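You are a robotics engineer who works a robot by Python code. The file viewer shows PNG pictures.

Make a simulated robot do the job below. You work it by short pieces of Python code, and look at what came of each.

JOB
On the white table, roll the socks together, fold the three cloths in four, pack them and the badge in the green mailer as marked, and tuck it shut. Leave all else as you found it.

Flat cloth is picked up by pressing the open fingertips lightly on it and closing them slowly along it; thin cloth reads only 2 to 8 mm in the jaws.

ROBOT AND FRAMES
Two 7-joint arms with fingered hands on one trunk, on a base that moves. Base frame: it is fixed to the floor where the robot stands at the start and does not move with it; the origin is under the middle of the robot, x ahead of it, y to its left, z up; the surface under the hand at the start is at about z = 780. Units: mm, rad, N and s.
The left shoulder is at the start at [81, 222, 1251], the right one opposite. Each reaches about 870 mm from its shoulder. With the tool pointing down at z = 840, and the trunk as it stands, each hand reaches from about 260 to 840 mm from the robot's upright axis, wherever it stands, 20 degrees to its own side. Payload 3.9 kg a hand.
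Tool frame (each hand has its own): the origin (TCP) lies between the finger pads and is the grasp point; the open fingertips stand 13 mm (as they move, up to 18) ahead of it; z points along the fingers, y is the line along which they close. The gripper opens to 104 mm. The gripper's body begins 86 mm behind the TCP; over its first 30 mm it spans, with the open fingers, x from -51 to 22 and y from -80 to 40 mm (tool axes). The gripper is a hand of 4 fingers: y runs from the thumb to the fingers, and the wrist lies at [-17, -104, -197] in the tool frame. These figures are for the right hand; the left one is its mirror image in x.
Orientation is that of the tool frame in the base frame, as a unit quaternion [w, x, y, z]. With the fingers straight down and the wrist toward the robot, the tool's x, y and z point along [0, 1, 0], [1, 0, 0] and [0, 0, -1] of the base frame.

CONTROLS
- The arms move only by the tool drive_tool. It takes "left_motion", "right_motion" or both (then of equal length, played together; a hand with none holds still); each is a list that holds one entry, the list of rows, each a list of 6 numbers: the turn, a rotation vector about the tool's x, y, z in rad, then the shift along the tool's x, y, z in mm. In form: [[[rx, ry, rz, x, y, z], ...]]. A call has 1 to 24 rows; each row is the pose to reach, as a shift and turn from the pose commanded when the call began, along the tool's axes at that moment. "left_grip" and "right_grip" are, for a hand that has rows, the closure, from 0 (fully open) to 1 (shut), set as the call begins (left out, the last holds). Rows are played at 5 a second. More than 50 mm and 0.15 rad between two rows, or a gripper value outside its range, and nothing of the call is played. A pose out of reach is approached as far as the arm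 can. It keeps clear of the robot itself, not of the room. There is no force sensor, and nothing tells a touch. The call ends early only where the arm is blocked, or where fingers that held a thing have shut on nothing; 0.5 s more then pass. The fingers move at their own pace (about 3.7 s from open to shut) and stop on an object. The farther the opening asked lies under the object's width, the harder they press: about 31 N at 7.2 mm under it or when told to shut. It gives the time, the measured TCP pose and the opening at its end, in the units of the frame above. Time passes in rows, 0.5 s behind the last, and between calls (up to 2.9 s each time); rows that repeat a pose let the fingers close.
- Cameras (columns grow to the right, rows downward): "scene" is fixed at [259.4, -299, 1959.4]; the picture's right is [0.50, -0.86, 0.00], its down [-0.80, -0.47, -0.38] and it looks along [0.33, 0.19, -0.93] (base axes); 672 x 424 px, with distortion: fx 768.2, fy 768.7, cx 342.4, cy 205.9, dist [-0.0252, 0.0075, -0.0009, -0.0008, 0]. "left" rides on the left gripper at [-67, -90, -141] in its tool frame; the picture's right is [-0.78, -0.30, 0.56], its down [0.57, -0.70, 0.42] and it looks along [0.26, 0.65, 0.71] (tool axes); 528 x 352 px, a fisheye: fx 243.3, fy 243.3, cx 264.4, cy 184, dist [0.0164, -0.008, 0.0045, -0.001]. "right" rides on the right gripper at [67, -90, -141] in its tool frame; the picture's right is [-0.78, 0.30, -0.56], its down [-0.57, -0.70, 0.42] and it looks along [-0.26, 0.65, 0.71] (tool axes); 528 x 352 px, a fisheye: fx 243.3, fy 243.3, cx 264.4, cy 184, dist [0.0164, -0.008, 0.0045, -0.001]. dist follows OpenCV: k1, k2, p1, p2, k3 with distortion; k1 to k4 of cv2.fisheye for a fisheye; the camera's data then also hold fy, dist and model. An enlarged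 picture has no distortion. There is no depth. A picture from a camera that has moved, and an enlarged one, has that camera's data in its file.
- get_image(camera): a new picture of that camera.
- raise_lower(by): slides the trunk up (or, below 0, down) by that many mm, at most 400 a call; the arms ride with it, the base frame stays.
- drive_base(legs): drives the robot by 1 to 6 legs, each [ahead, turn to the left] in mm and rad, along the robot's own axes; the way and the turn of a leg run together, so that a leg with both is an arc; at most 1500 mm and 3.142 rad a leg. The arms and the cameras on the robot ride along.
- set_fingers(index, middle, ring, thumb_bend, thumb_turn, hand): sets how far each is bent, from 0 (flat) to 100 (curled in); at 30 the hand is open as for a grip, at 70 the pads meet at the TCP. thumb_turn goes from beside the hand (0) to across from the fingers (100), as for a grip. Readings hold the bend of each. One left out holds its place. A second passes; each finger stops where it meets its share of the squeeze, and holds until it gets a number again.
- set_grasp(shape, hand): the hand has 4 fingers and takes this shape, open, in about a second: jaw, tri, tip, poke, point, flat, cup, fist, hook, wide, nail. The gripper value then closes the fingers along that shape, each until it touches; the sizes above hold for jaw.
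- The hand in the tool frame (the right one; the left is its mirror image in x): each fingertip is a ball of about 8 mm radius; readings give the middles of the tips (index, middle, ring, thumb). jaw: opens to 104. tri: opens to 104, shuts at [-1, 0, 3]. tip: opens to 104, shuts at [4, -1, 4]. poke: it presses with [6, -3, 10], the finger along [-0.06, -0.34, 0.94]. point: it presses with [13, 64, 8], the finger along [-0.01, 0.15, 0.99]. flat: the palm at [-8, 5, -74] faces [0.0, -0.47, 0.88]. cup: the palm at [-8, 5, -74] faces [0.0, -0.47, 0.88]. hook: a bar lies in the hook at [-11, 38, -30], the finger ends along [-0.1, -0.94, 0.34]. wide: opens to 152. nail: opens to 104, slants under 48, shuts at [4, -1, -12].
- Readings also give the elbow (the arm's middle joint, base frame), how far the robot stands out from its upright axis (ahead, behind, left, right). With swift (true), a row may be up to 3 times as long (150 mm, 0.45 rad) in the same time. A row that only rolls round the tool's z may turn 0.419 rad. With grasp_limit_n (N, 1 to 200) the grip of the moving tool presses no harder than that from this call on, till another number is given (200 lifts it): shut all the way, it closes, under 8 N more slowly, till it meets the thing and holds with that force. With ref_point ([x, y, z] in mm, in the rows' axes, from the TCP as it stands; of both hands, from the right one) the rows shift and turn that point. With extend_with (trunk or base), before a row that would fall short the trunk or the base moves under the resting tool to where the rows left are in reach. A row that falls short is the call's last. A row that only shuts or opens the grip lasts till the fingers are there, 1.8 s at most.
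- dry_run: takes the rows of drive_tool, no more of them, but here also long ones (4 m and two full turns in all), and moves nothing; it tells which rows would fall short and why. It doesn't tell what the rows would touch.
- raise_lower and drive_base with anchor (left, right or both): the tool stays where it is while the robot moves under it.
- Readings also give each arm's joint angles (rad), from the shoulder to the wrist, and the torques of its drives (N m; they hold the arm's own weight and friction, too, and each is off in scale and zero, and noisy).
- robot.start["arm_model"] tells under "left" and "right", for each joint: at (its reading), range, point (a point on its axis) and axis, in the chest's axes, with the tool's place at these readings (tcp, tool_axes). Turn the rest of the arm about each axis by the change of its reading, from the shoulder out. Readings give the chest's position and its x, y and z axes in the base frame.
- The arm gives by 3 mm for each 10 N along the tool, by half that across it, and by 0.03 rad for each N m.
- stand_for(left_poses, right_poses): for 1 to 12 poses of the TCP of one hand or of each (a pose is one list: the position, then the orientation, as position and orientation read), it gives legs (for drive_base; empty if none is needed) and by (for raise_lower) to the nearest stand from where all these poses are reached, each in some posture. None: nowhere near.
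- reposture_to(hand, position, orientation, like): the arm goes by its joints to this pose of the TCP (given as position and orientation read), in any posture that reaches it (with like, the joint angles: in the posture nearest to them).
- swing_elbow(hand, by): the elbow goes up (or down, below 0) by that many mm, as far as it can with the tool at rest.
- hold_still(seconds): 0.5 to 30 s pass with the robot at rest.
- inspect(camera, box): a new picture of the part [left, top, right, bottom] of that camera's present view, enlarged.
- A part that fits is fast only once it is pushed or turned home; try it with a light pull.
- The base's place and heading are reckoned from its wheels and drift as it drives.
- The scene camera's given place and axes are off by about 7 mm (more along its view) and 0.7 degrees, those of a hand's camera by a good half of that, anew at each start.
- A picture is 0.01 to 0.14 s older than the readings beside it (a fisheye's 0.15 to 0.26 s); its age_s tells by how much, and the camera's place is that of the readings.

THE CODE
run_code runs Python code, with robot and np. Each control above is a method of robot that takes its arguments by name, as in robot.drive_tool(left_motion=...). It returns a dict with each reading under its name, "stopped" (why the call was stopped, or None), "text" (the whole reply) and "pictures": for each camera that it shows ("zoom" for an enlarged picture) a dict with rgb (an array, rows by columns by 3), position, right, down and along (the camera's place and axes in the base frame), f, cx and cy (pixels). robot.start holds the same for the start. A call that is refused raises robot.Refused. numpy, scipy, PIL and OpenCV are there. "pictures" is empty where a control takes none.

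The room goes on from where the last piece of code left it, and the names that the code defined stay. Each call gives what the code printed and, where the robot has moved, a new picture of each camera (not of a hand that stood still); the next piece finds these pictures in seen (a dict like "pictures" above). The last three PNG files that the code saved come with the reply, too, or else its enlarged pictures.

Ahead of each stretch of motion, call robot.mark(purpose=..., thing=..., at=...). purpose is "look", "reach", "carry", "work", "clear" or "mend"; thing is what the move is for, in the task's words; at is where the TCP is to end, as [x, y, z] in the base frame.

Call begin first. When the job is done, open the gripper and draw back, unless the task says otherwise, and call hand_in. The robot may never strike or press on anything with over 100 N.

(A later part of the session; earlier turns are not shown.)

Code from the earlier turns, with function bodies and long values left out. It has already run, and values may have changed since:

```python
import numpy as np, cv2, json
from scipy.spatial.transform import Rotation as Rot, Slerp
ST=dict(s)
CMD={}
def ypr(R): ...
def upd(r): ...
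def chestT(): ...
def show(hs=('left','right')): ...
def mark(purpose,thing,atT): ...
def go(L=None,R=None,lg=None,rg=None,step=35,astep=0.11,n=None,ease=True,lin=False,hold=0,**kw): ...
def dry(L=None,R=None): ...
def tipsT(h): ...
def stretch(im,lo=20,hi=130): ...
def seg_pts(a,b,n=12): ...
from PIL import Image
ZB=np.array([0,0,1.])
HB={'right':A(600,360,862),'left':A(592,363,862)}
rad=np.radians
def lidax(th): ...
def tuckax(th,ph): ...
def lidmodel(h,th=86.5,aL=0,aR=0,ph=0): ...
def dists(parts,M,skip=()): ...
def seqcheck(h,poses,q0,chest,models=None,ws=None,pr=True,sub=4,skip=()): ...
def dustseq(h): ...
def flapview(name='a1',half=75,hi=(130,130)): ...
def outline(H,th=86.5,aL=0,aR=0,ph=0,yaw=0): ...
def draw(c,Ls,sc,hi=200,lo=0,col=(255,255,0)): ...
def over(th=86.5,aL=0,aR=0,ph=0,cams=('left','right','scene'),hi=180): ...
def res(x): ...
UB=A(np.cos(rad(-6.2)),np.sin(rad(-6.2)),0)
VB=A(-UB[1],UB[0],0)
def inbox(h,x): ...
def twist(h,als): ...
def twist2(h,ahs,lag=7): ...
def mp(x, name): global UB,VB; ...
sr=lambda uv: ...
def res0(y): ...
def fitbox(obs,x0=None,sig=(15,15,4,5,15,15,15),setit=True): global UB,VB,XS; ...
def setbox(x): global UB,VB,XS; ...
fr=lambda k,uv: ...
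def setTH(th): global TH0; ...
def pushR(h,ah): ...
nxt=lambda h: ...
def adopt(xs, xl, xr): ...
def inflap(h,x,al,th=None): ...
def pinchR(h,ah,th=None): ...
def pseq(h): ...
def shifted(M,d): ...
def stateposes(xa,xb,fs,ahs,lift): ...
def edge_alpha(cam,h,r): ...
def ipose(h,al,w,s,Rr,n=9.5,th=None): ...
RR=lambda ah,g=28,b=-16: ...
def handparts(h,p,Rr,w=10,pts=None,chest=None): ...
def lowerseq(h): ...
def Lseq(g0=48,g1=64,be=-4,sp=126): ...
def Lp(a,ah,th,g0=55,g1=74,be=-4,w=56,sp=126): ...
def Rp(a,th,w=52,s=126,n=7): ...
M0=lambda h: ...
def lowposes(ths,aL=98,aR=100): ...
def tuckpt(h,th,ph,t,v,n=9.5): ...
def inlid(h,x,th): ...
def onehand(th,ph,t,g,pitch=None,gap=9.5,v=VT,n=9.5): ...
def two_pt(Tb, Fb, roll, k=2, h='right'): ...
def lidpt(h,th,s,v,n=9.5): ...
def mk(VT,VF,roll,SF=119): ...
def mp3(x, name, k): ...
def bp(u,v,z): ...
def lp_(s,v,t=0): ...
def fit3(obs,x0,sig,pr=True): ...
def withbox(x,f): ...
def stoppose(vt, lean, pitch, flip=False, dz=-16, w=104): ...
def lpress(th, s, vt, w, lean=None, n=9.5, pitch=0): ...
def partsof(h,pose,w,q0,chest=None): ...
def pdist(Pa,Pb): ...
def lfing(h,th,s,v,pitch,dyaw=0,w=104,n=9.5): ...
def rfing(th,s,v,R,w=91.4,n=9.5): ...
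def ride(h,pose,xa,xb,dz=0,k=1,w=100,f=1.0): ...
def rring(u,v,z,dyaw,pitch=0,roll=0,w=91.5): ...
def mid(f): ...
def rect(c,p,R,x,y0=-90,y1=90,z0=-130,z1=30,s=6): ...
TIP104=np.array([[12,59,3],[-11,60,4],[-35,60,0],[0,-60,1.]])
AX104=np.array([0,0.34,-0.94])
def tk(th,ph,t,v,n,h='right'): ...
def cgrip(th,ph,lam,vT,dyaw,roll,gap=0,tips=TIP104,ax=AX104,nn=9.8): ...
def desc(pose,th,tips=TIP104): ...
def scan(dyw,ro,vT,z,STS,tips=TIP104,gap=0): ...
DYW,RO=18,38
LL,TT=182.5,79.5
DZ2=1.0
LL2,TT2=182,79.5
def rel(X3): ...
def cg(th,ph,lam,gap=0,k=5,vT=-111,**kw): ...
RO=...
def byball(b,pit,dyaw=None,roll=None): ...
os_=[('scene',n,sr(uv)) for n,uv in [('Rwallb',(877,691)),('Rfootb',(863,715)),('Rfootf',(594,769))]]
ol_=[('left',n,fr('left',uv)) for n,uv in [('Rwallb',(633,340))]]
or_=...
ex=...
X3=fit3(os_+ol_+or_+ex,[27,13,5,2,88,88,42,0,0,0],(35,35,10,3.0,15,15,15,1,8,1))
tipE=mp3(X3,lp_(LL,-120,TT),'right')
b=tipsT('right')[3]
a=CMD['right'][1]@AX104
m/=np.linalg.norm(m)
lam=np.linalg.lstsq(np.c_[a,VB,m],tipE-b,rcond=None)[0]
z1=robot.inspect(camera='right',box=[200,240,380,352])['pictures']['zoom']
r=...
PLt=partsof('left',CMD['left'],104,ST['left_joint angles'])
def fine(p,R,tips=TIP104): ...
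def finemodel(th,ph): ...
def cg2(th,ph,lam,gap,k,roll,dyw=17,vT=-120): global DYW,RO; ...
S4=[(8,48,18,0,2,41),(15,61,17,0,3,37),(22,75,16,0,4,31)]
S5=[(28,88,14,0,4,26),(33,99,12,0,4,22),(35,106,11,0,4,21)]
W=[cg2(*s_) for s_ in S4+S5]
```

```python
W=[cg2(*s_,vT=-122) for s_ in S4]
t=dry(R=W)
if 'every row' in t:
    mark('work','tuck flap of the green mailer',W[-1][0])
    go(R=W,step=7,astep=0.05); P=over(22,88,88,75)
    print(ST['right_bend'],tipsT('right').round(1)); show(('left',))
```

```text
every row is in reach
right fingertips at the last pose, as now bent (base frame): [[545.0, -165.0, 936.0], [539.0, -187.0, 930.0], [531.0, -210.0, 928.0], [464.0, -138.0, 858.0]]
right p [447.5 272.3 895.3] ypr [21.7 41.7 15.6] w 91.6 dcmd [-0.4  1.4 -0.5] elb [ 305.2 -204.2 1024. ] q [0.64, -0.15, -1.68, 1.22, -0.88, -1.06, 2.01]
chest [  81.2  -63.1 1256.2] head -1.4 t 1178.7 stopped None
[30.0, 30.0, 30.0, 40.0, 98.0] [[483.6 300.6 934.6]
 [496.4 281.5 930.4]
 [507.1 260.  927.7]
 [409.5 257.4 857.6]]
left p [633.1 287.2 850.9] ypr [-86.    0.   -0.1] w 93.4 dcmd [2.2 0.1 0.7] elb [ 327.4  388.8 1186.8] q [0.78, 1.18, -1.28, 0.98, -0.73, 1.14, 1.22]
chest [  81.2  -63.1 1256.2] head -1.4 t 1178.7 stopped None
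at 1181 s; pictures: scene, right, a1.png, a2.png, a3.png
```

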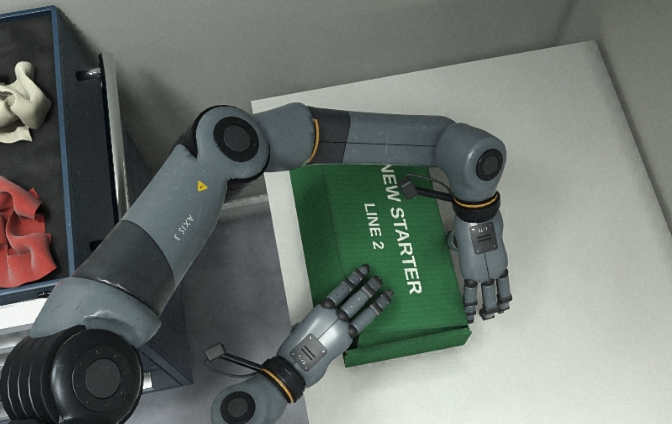

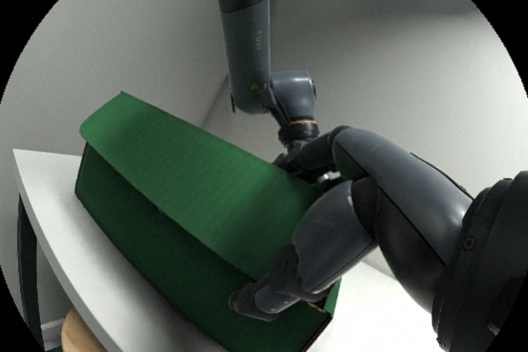

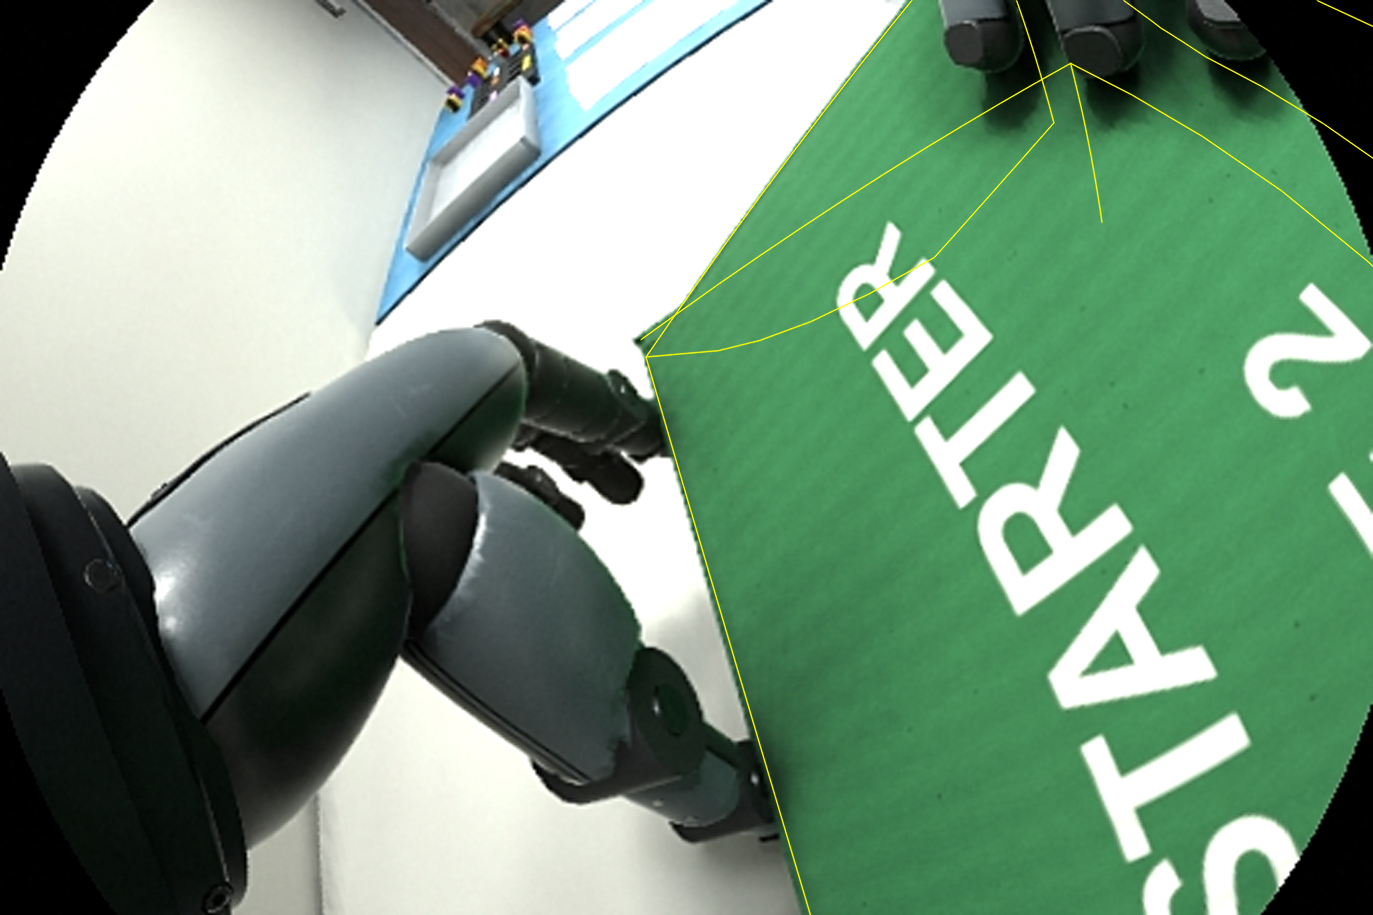

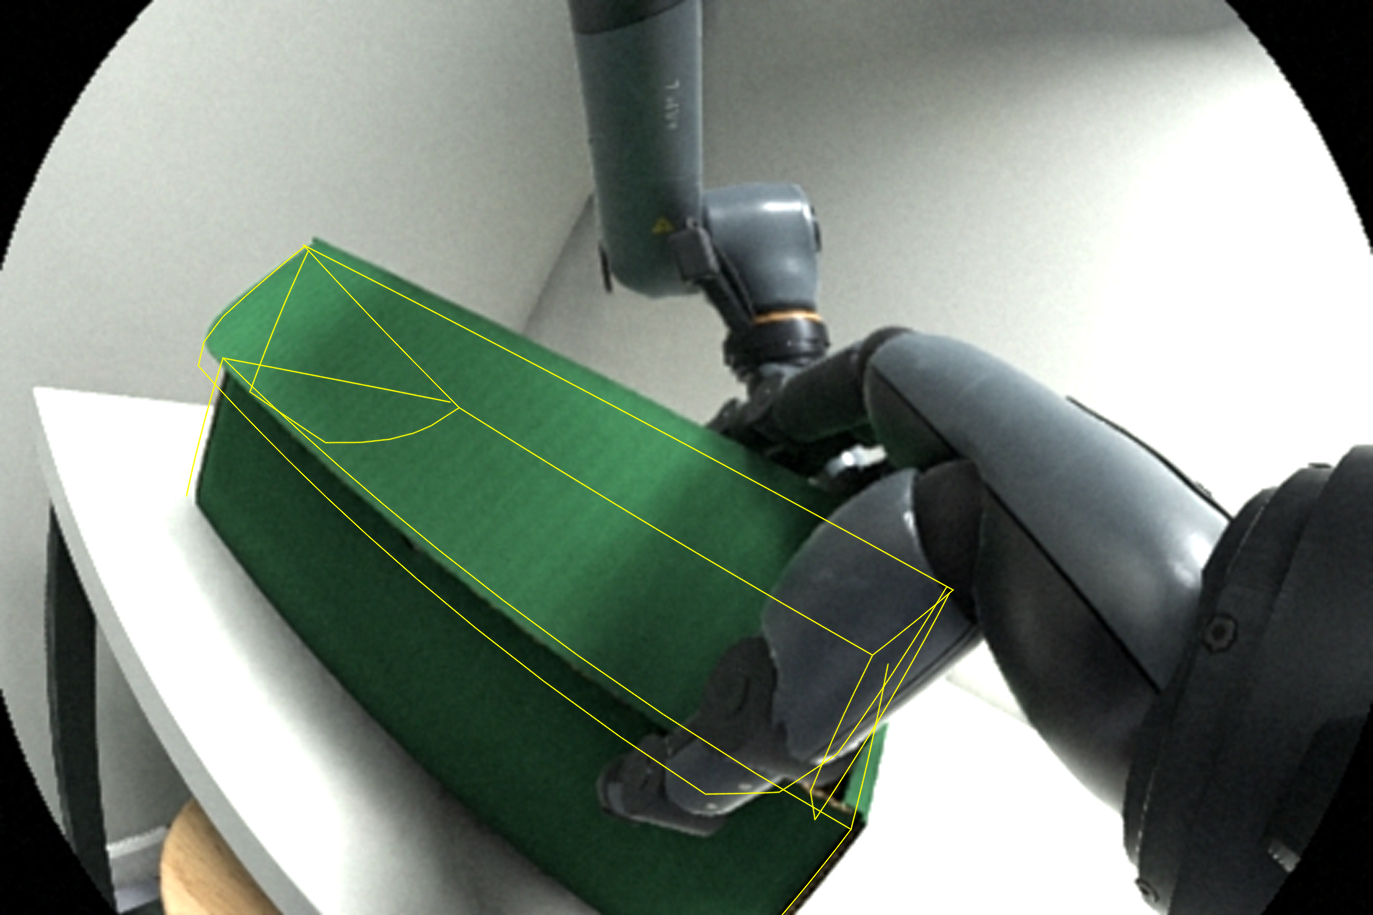

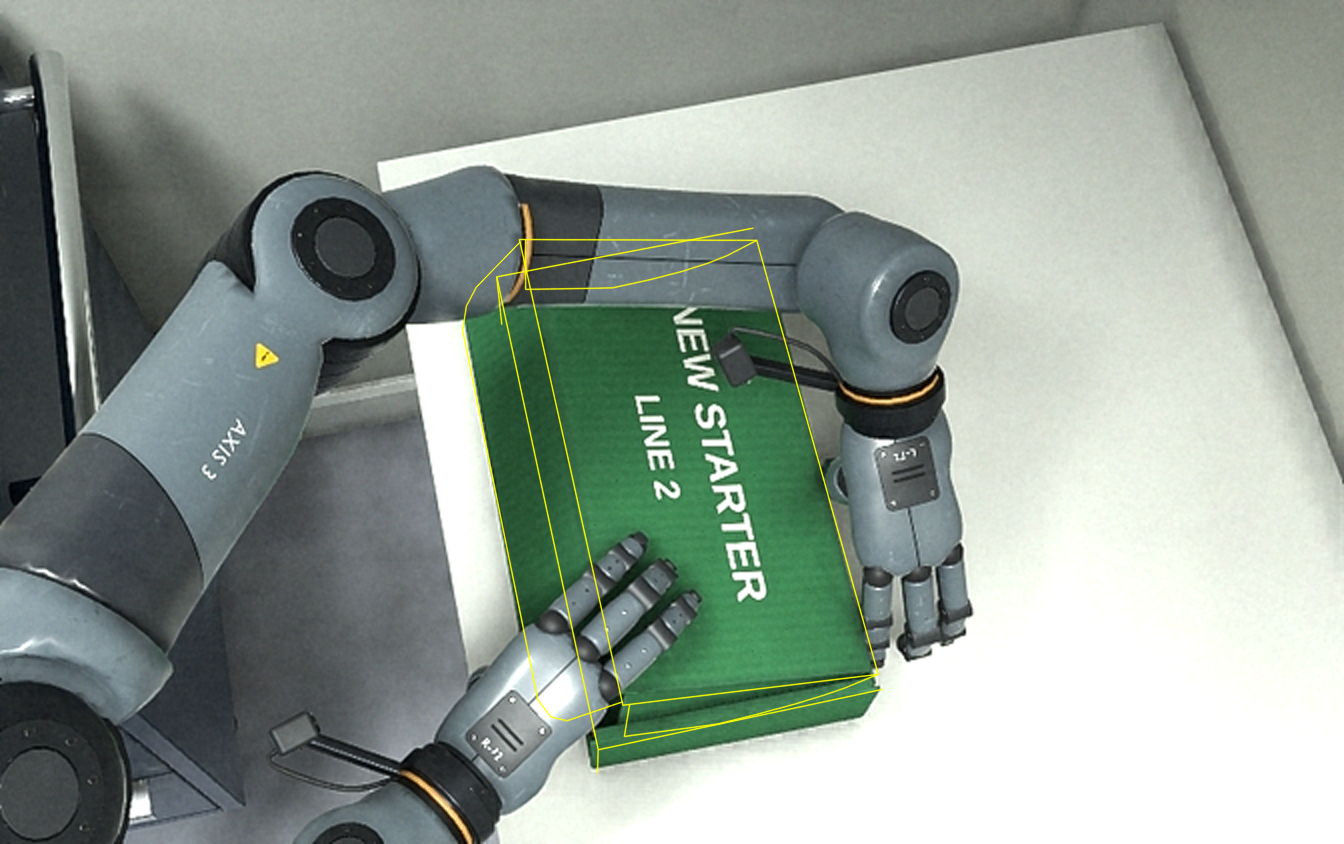

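```python
os_=[('scene',n,sr(uv)) for n,uv in [('Rwallb',(878,692)),('Rfootb',(863,716)),('Rfootf',(595,769)),('Rwallf',(587,742))]]
ol_=[('left',n,fr('left',uv)) for n,uv in [('Rwallb',(634,341))]]
or_=[('right',n,fr('right',uv)) for n,uv in [('Lfootf',(196,500)),('Rwallf',(866,823)),('Lcrease',(314,237))]]
ex=[('left','hinge',fr('left',(671,450))),('left','hinge',fr('left',(786,850))),('left','Redge',fr('left',(800,135))),
    ('right','tip',fr('right',(330,462))),('right','tip',fr('right',(600,685))),('right','crease',fr('right',(560,349))),('right','crease',fr('right',(700,425))),('right','ffoot',fr('right',(400,745))),
    ('scene','tip',sr((478,400))),('scene','tip',sr((515,590)))]
X3=fit3(os_+ol_+or_+ex,[27,13,5,23,88,88,74,0,0,0],(35,35,10,6.0,15,15,15,1,3,1)); rel(X3)
def edgeonthumb(X3):
    tipE=mp3(X3,lp_(LL,-120,TT),'right'); b=tipsT('right')[3]; a=CMD['right'][1]@AX104
    m=np.cross(a,VB); m/=np.linalg.norm(m); lam=np.linalg.lstsq(np.c_[a,VB,m],tipE-b,rcond=None)[0]; wt=mp3(X3,bp(-186,-120,0),'right')
    print('tip-wall',(tipE-wt).round(1),'ball-wall',(b-wt).round(1),'lam,dv,dist',lam.round(1),'wall',wt.round(1))
edgeonthumb(X3)
z1=robot.inspect(camera='right',box=[200,240,380,352])['pictures']['zoom']
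Image.fromarray(cv2.resize(stretch(z1['rgb'],0,90),None,fx=2,fy=2,interpolation=cv2.INTER_CUBIC)).save('a1.png')
```

```text
dx dy yaw th aL aR ph dz pitch roll [27.7 11.5  4.4 24.  88.  88.  73.3  0.2 -0.5 -0.6] cost 19.2 [('s:Rwallb', 0.3), ('s:Rfootb', 0.8), ('s:Rfootf', 0.7), ('s:Rwallf', 3.0), ('l:Rwallb', 2.7), ('r:Lfootf', 2.3), ('r:Rwallf', 2.9), ('r:Lcrease', 0.4), ('l:hinge', 0.7), ('l:hinge', 1.0), ('l:Redge', 1.8), ('r:tip', 0.3), ('r:tip', 0.9), ('r:crease', 1.2), ('r:crease', 0.0), ('r:ffoot', 0.3), ('s:tip', 0.3), ('s:tip', 0.1)]
thumb t,v,n 95.5 -116.0 -16.7
fingers s,n [159.9 145.9 134.3] [4.3 5.9 8. ]
left tips u,z [8.8 8.1] [-16.5 -15.8]
tip-wall [-32.4   1.2  14.3] ball-wall [-30.2   4.9  -8.8] lam,dv,dist [24.6  5.2 -3.6] wall [439.8 252.5 866.4]
at 1183 s; pictures: a1.png
```

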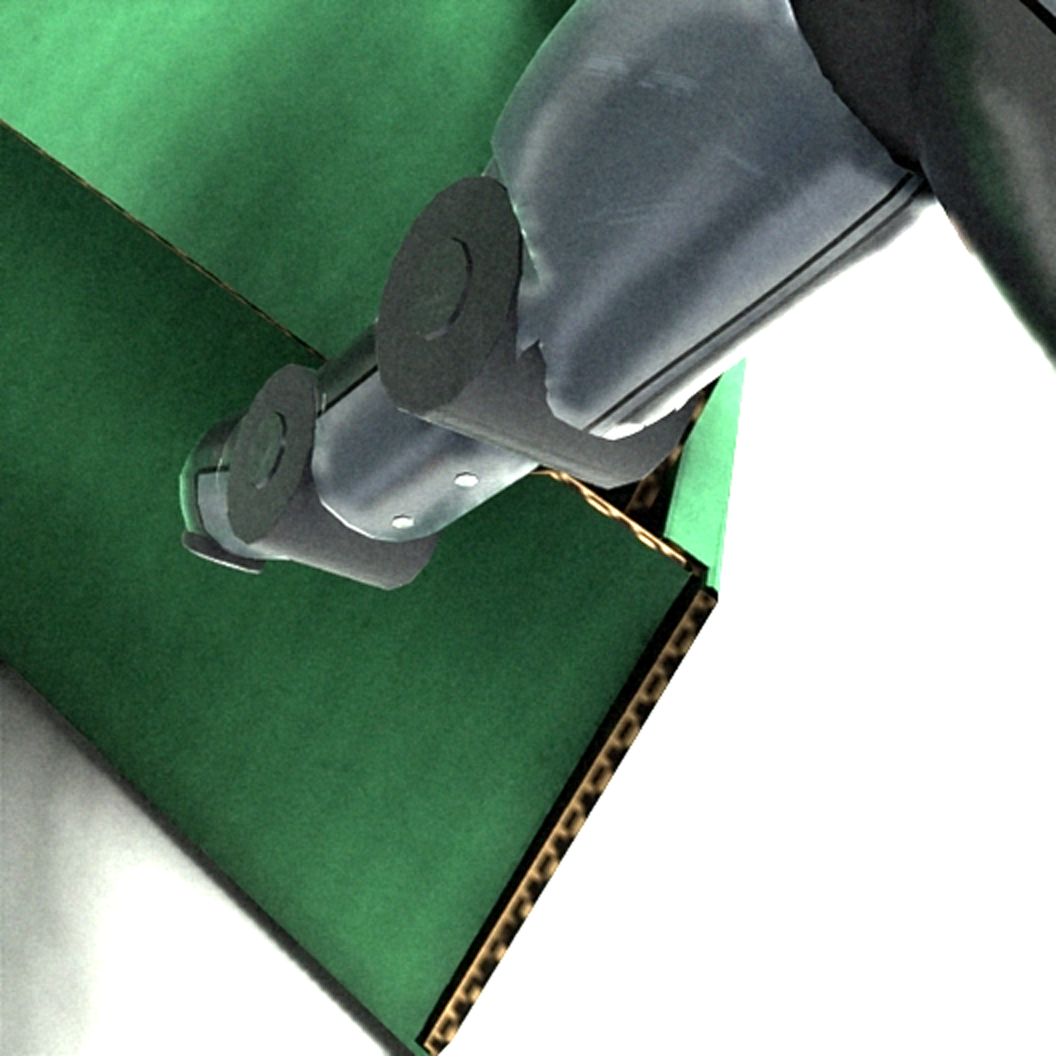

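```python
setbox([27,12,4.8,22.5,88,88,74]); setTH(22.5)
print('now',np.round(ypr(CMD['right'][1])),*desc(CMD['right'],22.5))
S5=[(29,85,18,1,3,27),(34,96,18,1,3,23),(36,106,17,1,3,20)]
W=[cg2(*s_,vT=-123) for s_ in S5]
for s_,o in zip(S5,W): print(s_,np.round(ypr(o[1])),*desc(o,s_[0]),dists(fine(*o),finemodel(*s_[:2])))
t=dry(R=W)
r=seqcheck('right',W,ST['right_joint angles'],chestT(),None,[104]*len(W),pr=False); print([pdist(x[3],PLt) for x in r])
```

```text
now [22. 42. 15.] thumb u,v,z [-218.0, -117.0, -11.0] fing s,v,n [[158.0, -71.0, 10.0], [144.0, -89.0, 11.0], [133.0, -110.0, 13.0]] uptilt 14
(29, 85, 18, 1, 3, 27) [22. 43. 10.] thumb u,v,z [-205.0, -117.0, 4.0] fing s,v,n [[156.0, -72.0, 12.0], [143.0, -90.0, 16.0], [134.0, -113.0, 20.0]] uptilt 18 {'lid': (5, 'indexP'), 'tuck': (7, 'indexP'), 'wall': (10, 'thtip')}
(34, 96, 18, 1, 3, 23) [21. 39.  8.] thumb u,v,z [-190.0, -118.0, 13.0] fing s,v,n [[140.0, -72.0, 12.0], [129.0, -92.0, 17.0], [122.0, -115.0, 22.0]] uptilt 15 {'lid': (5, 'indexP'), 'tuck': (7, 'indexP'), 'wall': (6, 'thtip')}
(36, 106, 17, 1, 3, 20) [19. 33.  8.] thumb u,v,z [-178.0, -119.0, 15.0] fing s,v,n [[119.0, -73.0, 12.0], [109.0, -93.0, 16.0], [102.0, -116.0, 21.0]] uptilt 10 {'lid': (1, 'palm'), 'tuck': (2, 'palm'), 'wall': (9, 'thtip')}
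every row is in reach
right fingertips at the last pose, as now bent (base frame): [[577.0, -207.0, 946.0], [569.0, -229.0, 943.0], [557.0, -250.0, 943.0], [488.0, -170.0, 883.0]]
[(73, 'index', 'cam'), (63, 'index', 'cam'), (47, 'ring', 'palm')]
at 1185 s; pictures: scene
```

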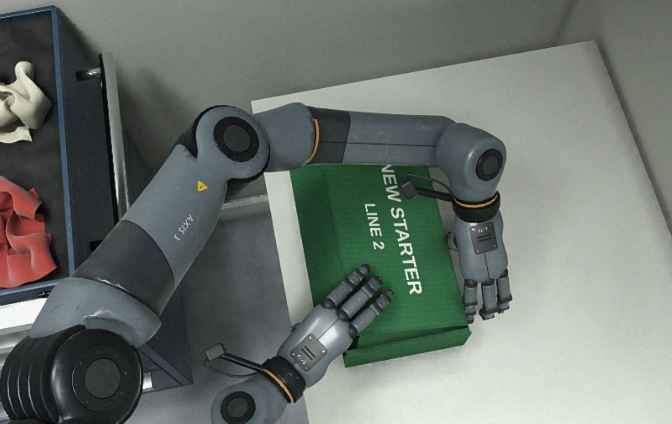

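```python
S5=[(29,85,18,0,3,27),(34.3,96,18,0,3,23),(36,105.5,16.5,-1,3,21)]
W=[cg2(*s_,vT=-123) for s_ in S5]
t=dry(R=W)
if 'every row' in t:
    mark('work','tuck flap of the green mailer',W[-1][0])
    go(R=W,step=6,astep=0.05); P=over(36,88,88,106)
    print(ST['right_bend'],tipsT('right').round(1),*desc(CMD['right'],36)); show(('left',))
    H=HB['right']+[0,0,DZ2]; b=tipsT('right')[3]-H; print('ball',b@UB,b@VB,b[2])
```

```text
every row is in reach
right fingertips at the last pose, as now bent (base frame): [[579.0, -209.0, 943.0], [570.0, -230.0, 939.0], [558.0, -251.0, 938.0], [487.0, -168.0, 884.0]]
right p [493.8 268.6 913.4] ypr [18.1 30.6 11.2] w 91.6 dcmd [0.1 1.3 0.1] elb [ 349.7 -183.9 1067.1] q [0.89, -0.18, -1.66, 1.27, -0.39, -1.2, 1.87]
chest [  81.   -63.1 1255.7] head -1.4 t 1189.6 stopped None
[30.0, 30.0, 30.0, 40.0, 98.0] [[538.5 296.8 942.5]
 [548.5 276.  939.1]
 [556.5 253.2 937.6]
 [447.4 253.8 882.9]] thumb u,v,z [-180.0, -119.0, 16.0] fing s,v,n [[116.0, -73.0, 10.0], [105.0, -93.0, 13.0], [98.0, -116.0, 18.0]] uptilt 6
left p [632.8 287.  850.1] ypr [-85.9   0.   -0.1] w 91.8 dcmd [ 1.8 -0.1 -0.1] elb [ 327.4  388.8 1186.8] q [0.78, 1.18, -1.28, 0.98, -0.73, 1.14, 1.23]
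chest [  81.   -63.1 1255.7] head -1.4 t 1189.6 stopped None
ball -177.83112395824404 -116.81904651359797 16.924132174163674
at 1191 s; pictures: scene, right, a1.png, a2.png, a3.png
```

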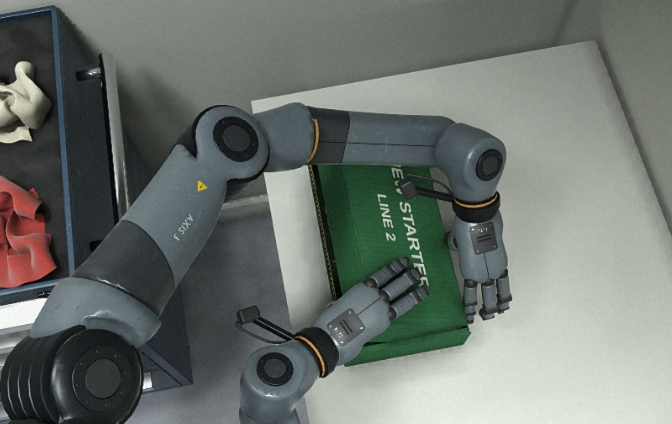

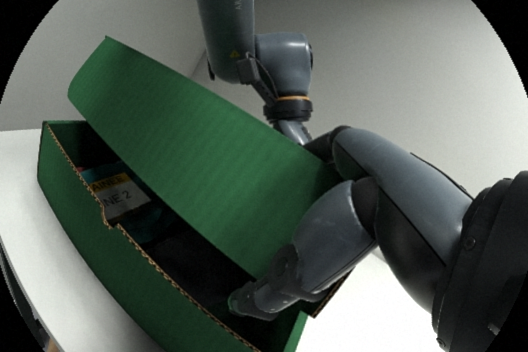

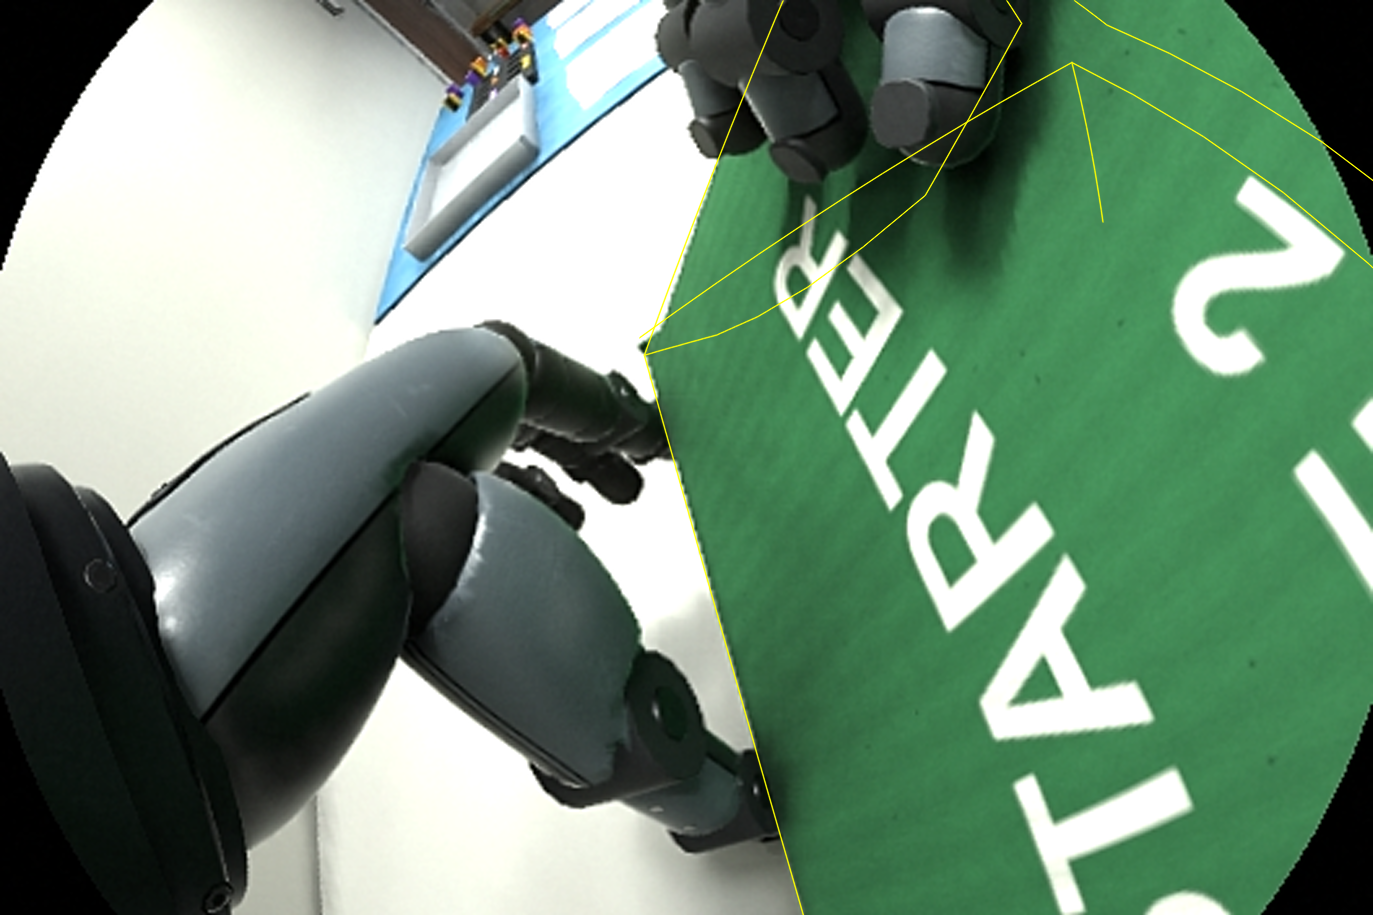

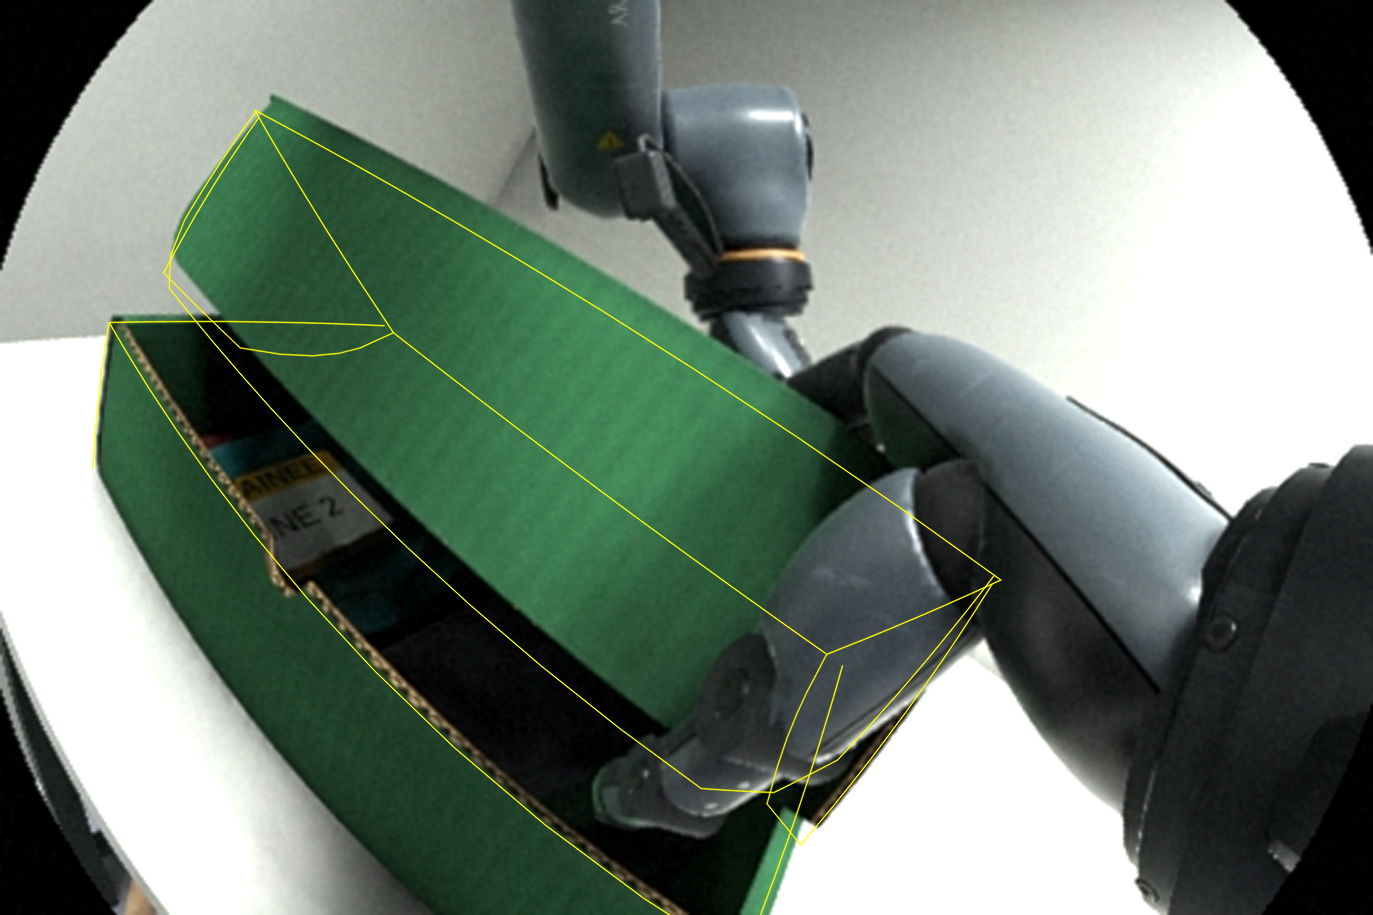

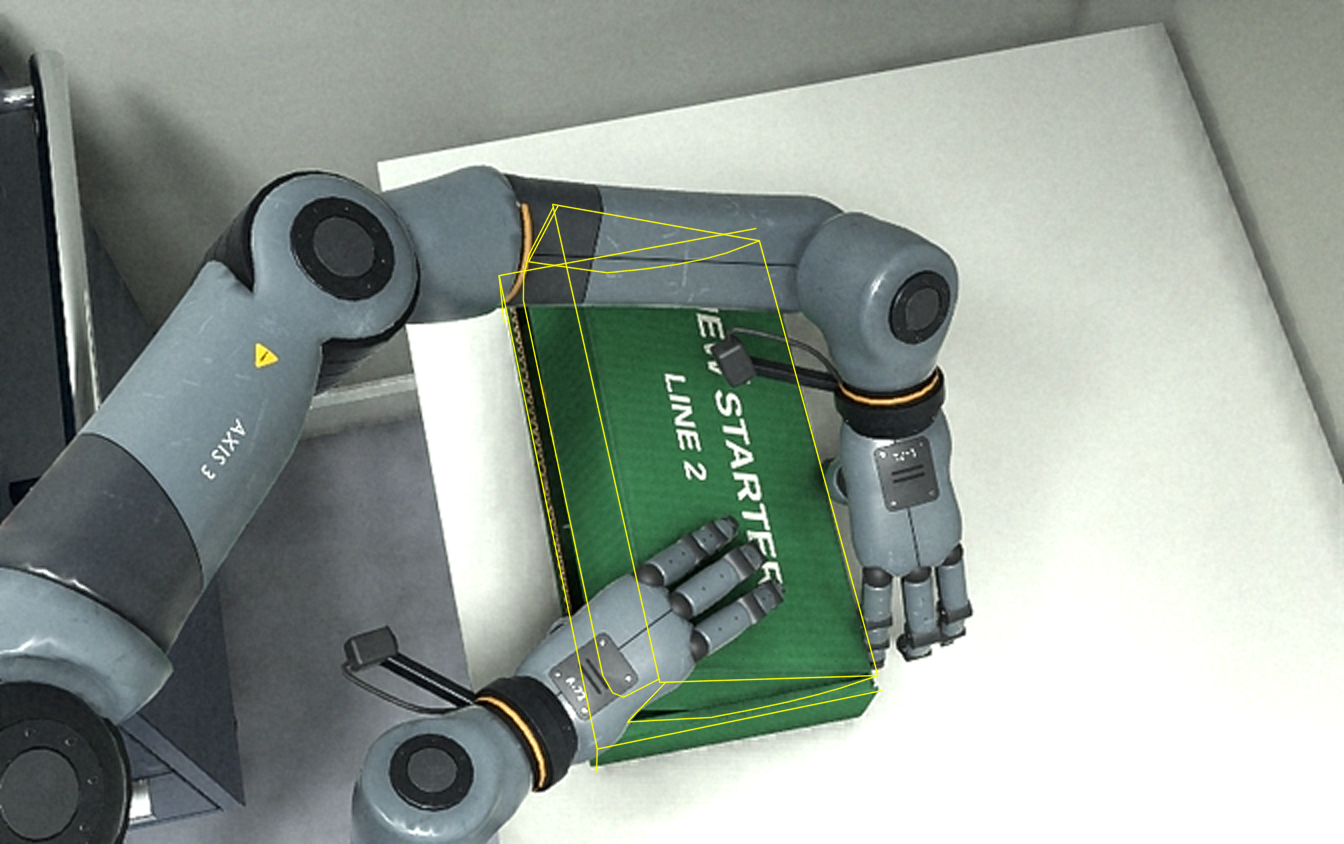

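```python
mark('work','lid of the green mailer',CMD['right'][0])
r=upd(robot.set_fingers(index=46,middle=48,ring=50,hand='right')); print(r['stopped']); show(('right','left'))
def rep():
    H=HB['right']+[0,0,DZ2]; tp=tipsT('right')-H
    print(ST['right_bend'],'u,v,z',np.c_[tp@UB,tp@VB,tp[:,2]].round(1).tolist(),'th by fingers',[round(float(np.degrees(np.arctan2(t[2],-t@UB)-np.arcsin(9.5/np.hypot(t[2],t@UB)))),1) for t in tp[:3]])
    return min(np.degrees(np.arctan2(t[2],-t@UB)-np.arcsin(9.5/np.hypot(t[2],t@UB))) for t in tp[:3])
th=rep(); P=over(th,88,88,110)
```

```text
None
right p [496.4 268.6 915.5] ypr [18.4 31.6 10.7] w 91.5 dcmd [2.7 1.2 2.2] elb [ 351.4 -183.8 1069.1] q [0.89, -0.18, -1.66, 1.26, -0.4, -1.2, 1.88]
left p [631.5 286.2 850.8] ypr [-86.    0.1  -0.1] w 96.0 dcmd [ 0.6 -0.9  0.6] elb [ 326.6  389.2 1187. ] q [0.78, 1.18, -1.28, 0.99, -0.73, 1.14, 1.22]
chest [  80.8  -63.3 1255.8] head -1.4 t 1193.0 stopped None
[38.0, 44.0, 47.0, 40.0, 97.0] u,v,z [[-94.3, -75.9, 73.0], [-88.6, -96.7, 65.7], [-84.8, -118.6, 61.1], [-175.3, -116.2, 18.2]] th by fingers [33.2, 31.6, 30.6]
at 1195 s; pictures: scene, left, a1.png, a2.png, a3.png
```

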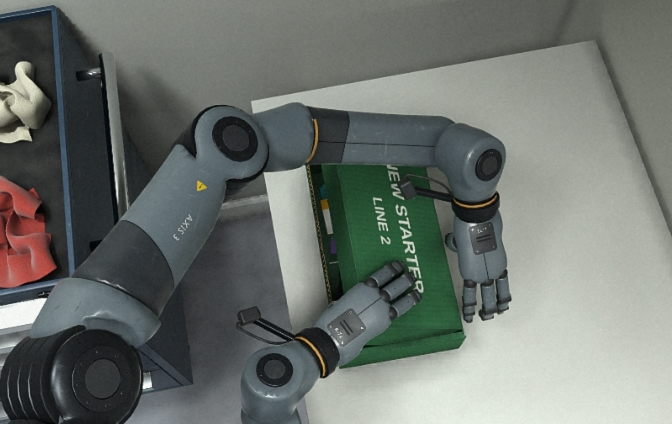

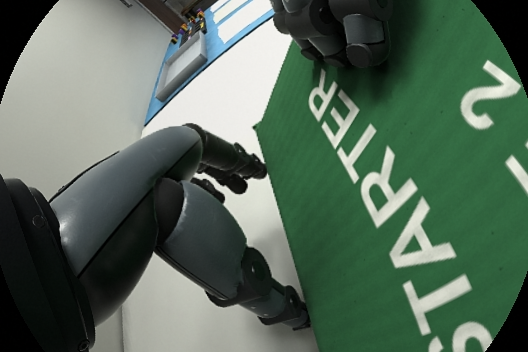

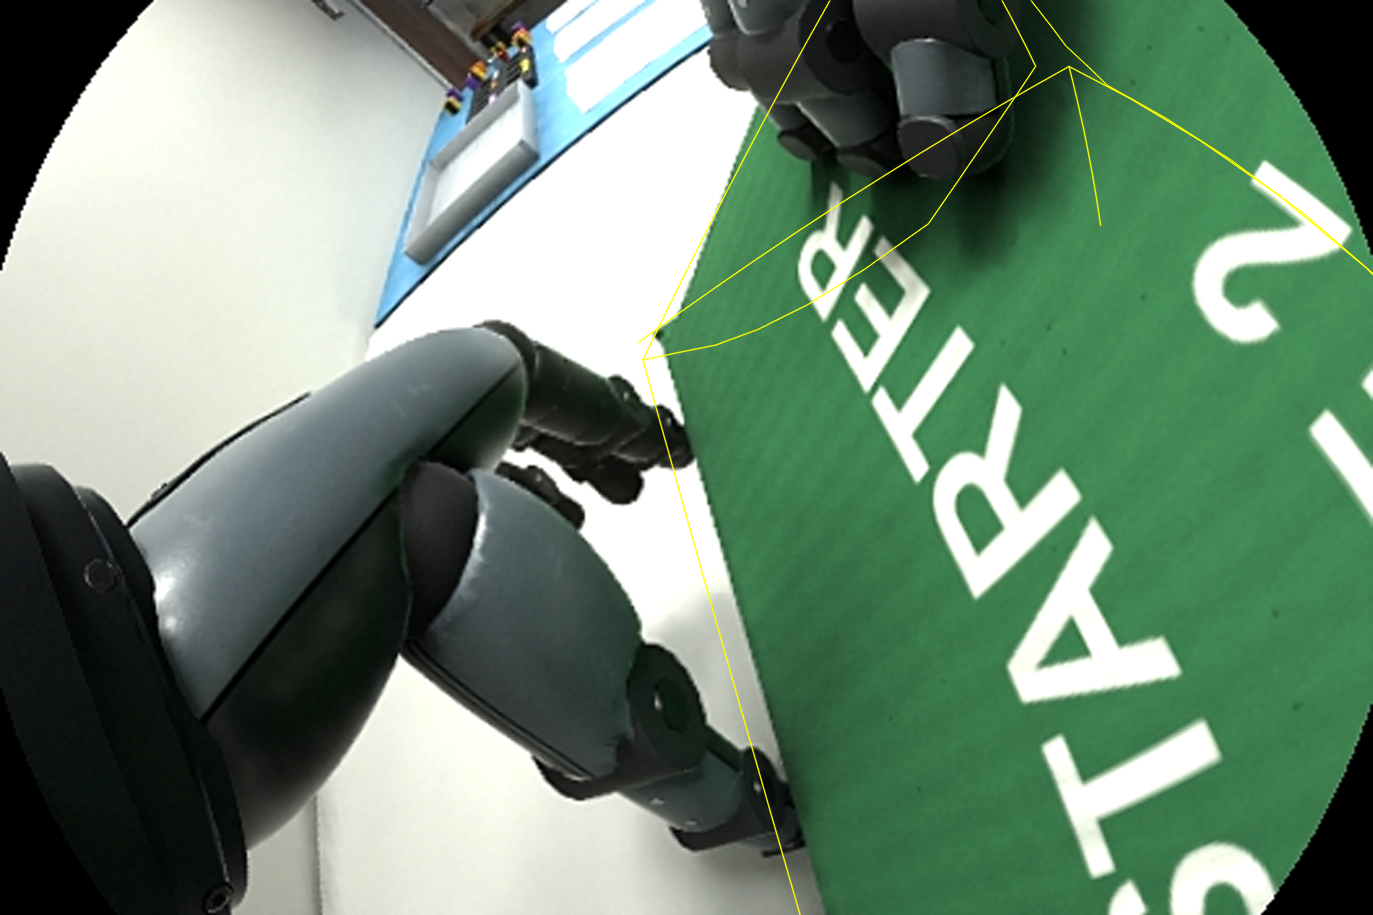

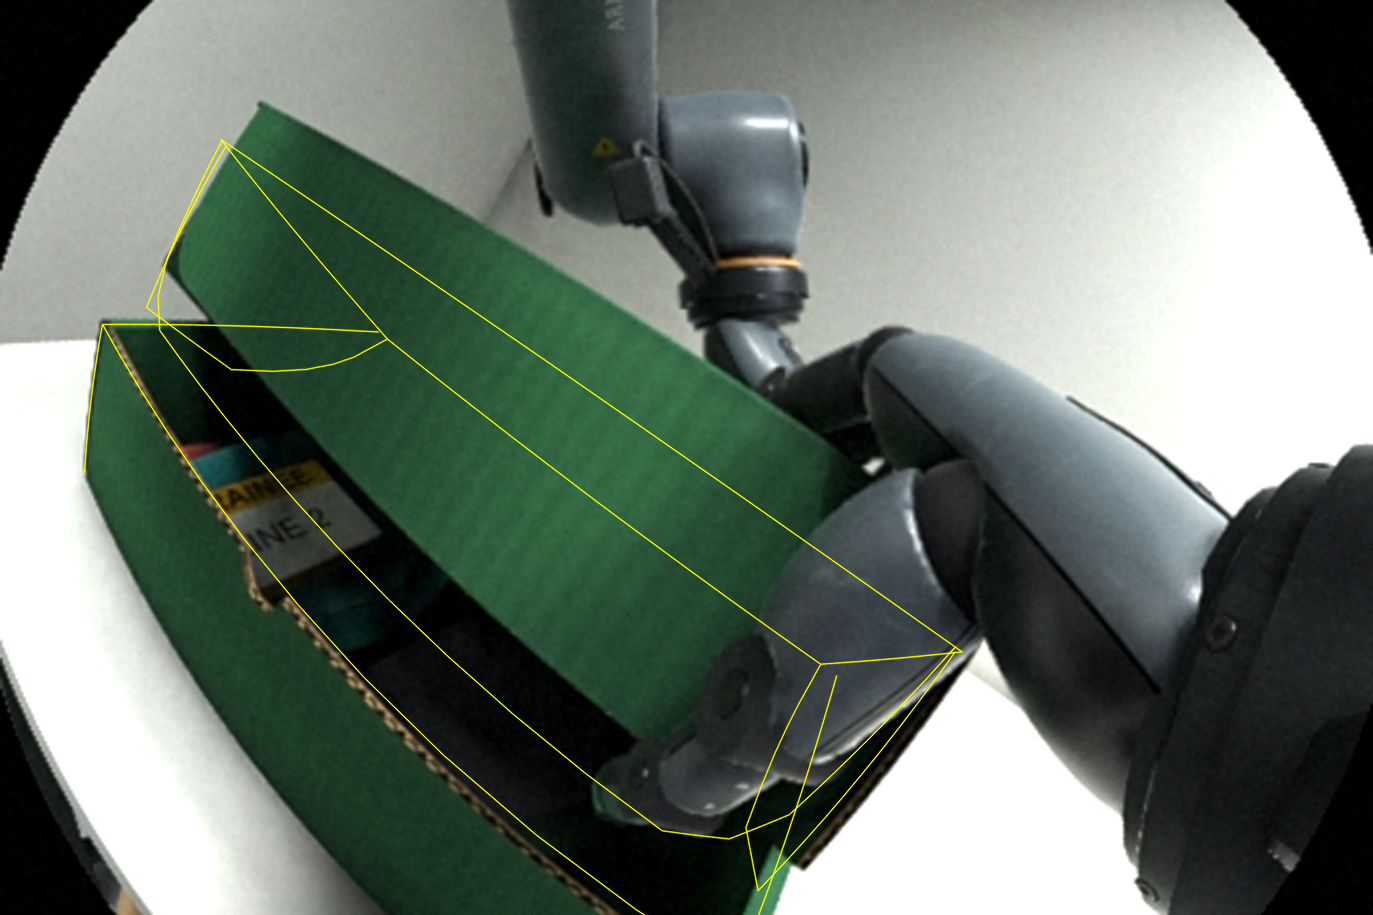

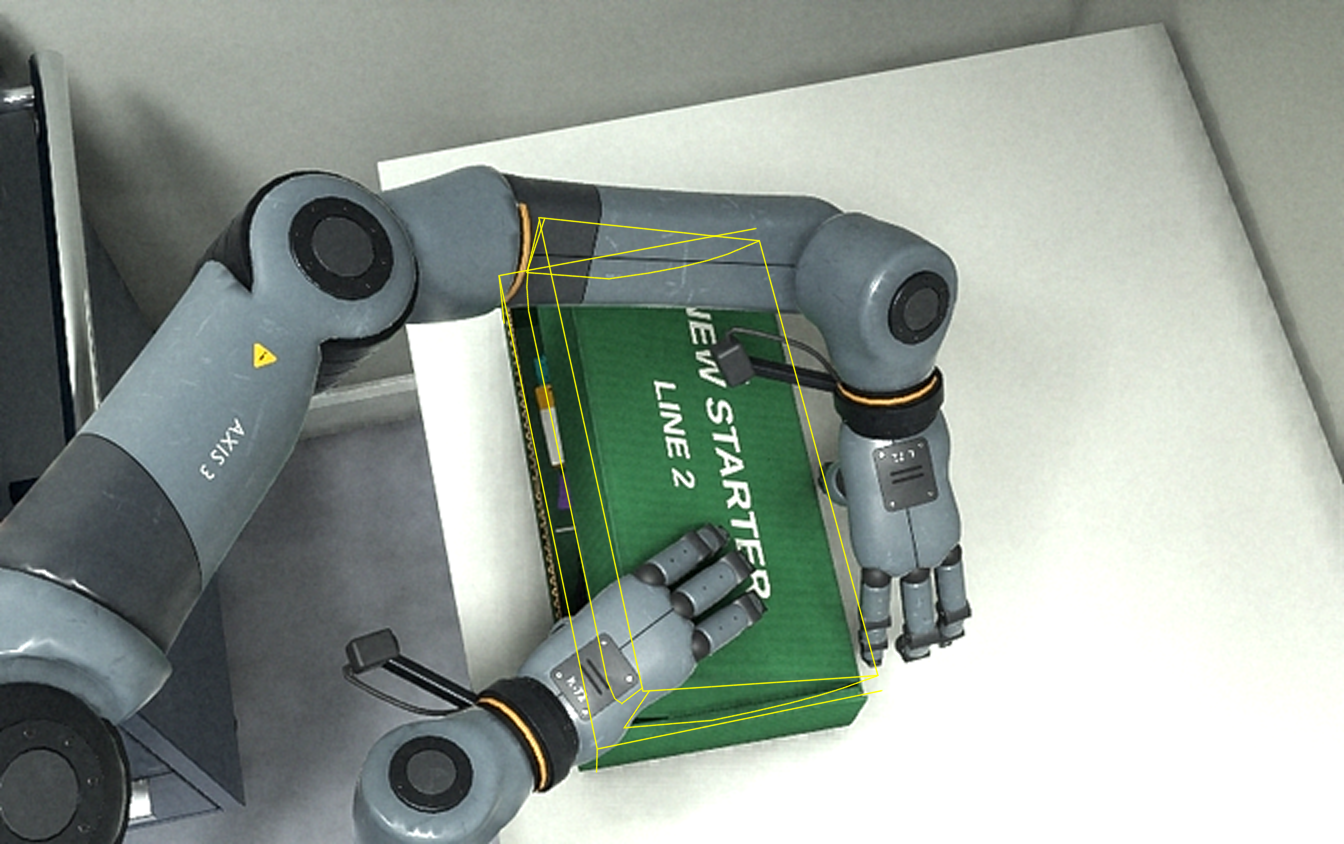

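```python
def tipabout(pose,deg,shift=(0,0,0)):
    p,R=pose; b=p+R@TIP104[3]; R2=Rot.from_rotvec(VB*rad(deg)).as_matrix()@R
    return b+shift[0]*UB+shift[1]*VB+shift[2]*ZB-R2@TIP104[3],R2
W=[tipabout(CMD['right'],5,(0.5,0,1)),tipabout(CMD['right'],10,(-1,0,1))]
print(np.round(ypr(W[-1][1])))
t=dry(R=W)
if 'every row' in t:
    go(R=W,astep=0.035); show(('left',))
    th=rep(); P=over(th,88,88,112)
```

```text
[17. 21. 14.]
every row is in reach
right fingertips at the last pose, as now bent (base frame): [[575.0, -210.0, 922.0], [561.0, -226.0, 914.0], [546.0, -243.0, 909.0], [485.0, -167.0, 884.0]]
right p [496.7 268.8 908.3] ypr [16.5 21.8 14.2] w 80.8 dcmd [-0.6  1.5  2.8] elb [ 380.2 -181.3 1101.9] q [1.06, -0.15, -1.69, 1.33, -0.09, -1.18, 1.96]
chest [  80.1  -63.4 1255.4] head -1.4 t 1198.6 stopped None
left p [631.4 286.4 851.6] ypr [-86.    0.   -0.1] w 96.4 dcmd [ 0.5 -0.7  1.4] elb [ 326.6  389.2 1187. ] q [0.78, 1.18, -1.28, 0.99, -0.73, 1.14, 1.23]
chest [  80.1  -63.4 1255.4] head -1.4 t 1198.6 stopped None
[46.0, 48.0, 50.0, 40.0, 98.0] u,v,z [[-97.4, -78.0, 55.0], [-92.7, -98.9, 50.1], [-86.7, -118.9, 45.7], [-179.1, -116.2, 20.1]] th by fingers [24.6, 23.2, 22.2]
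at 1200 s; pictures: scene, right, a1.png, a2.png, a3.png
```

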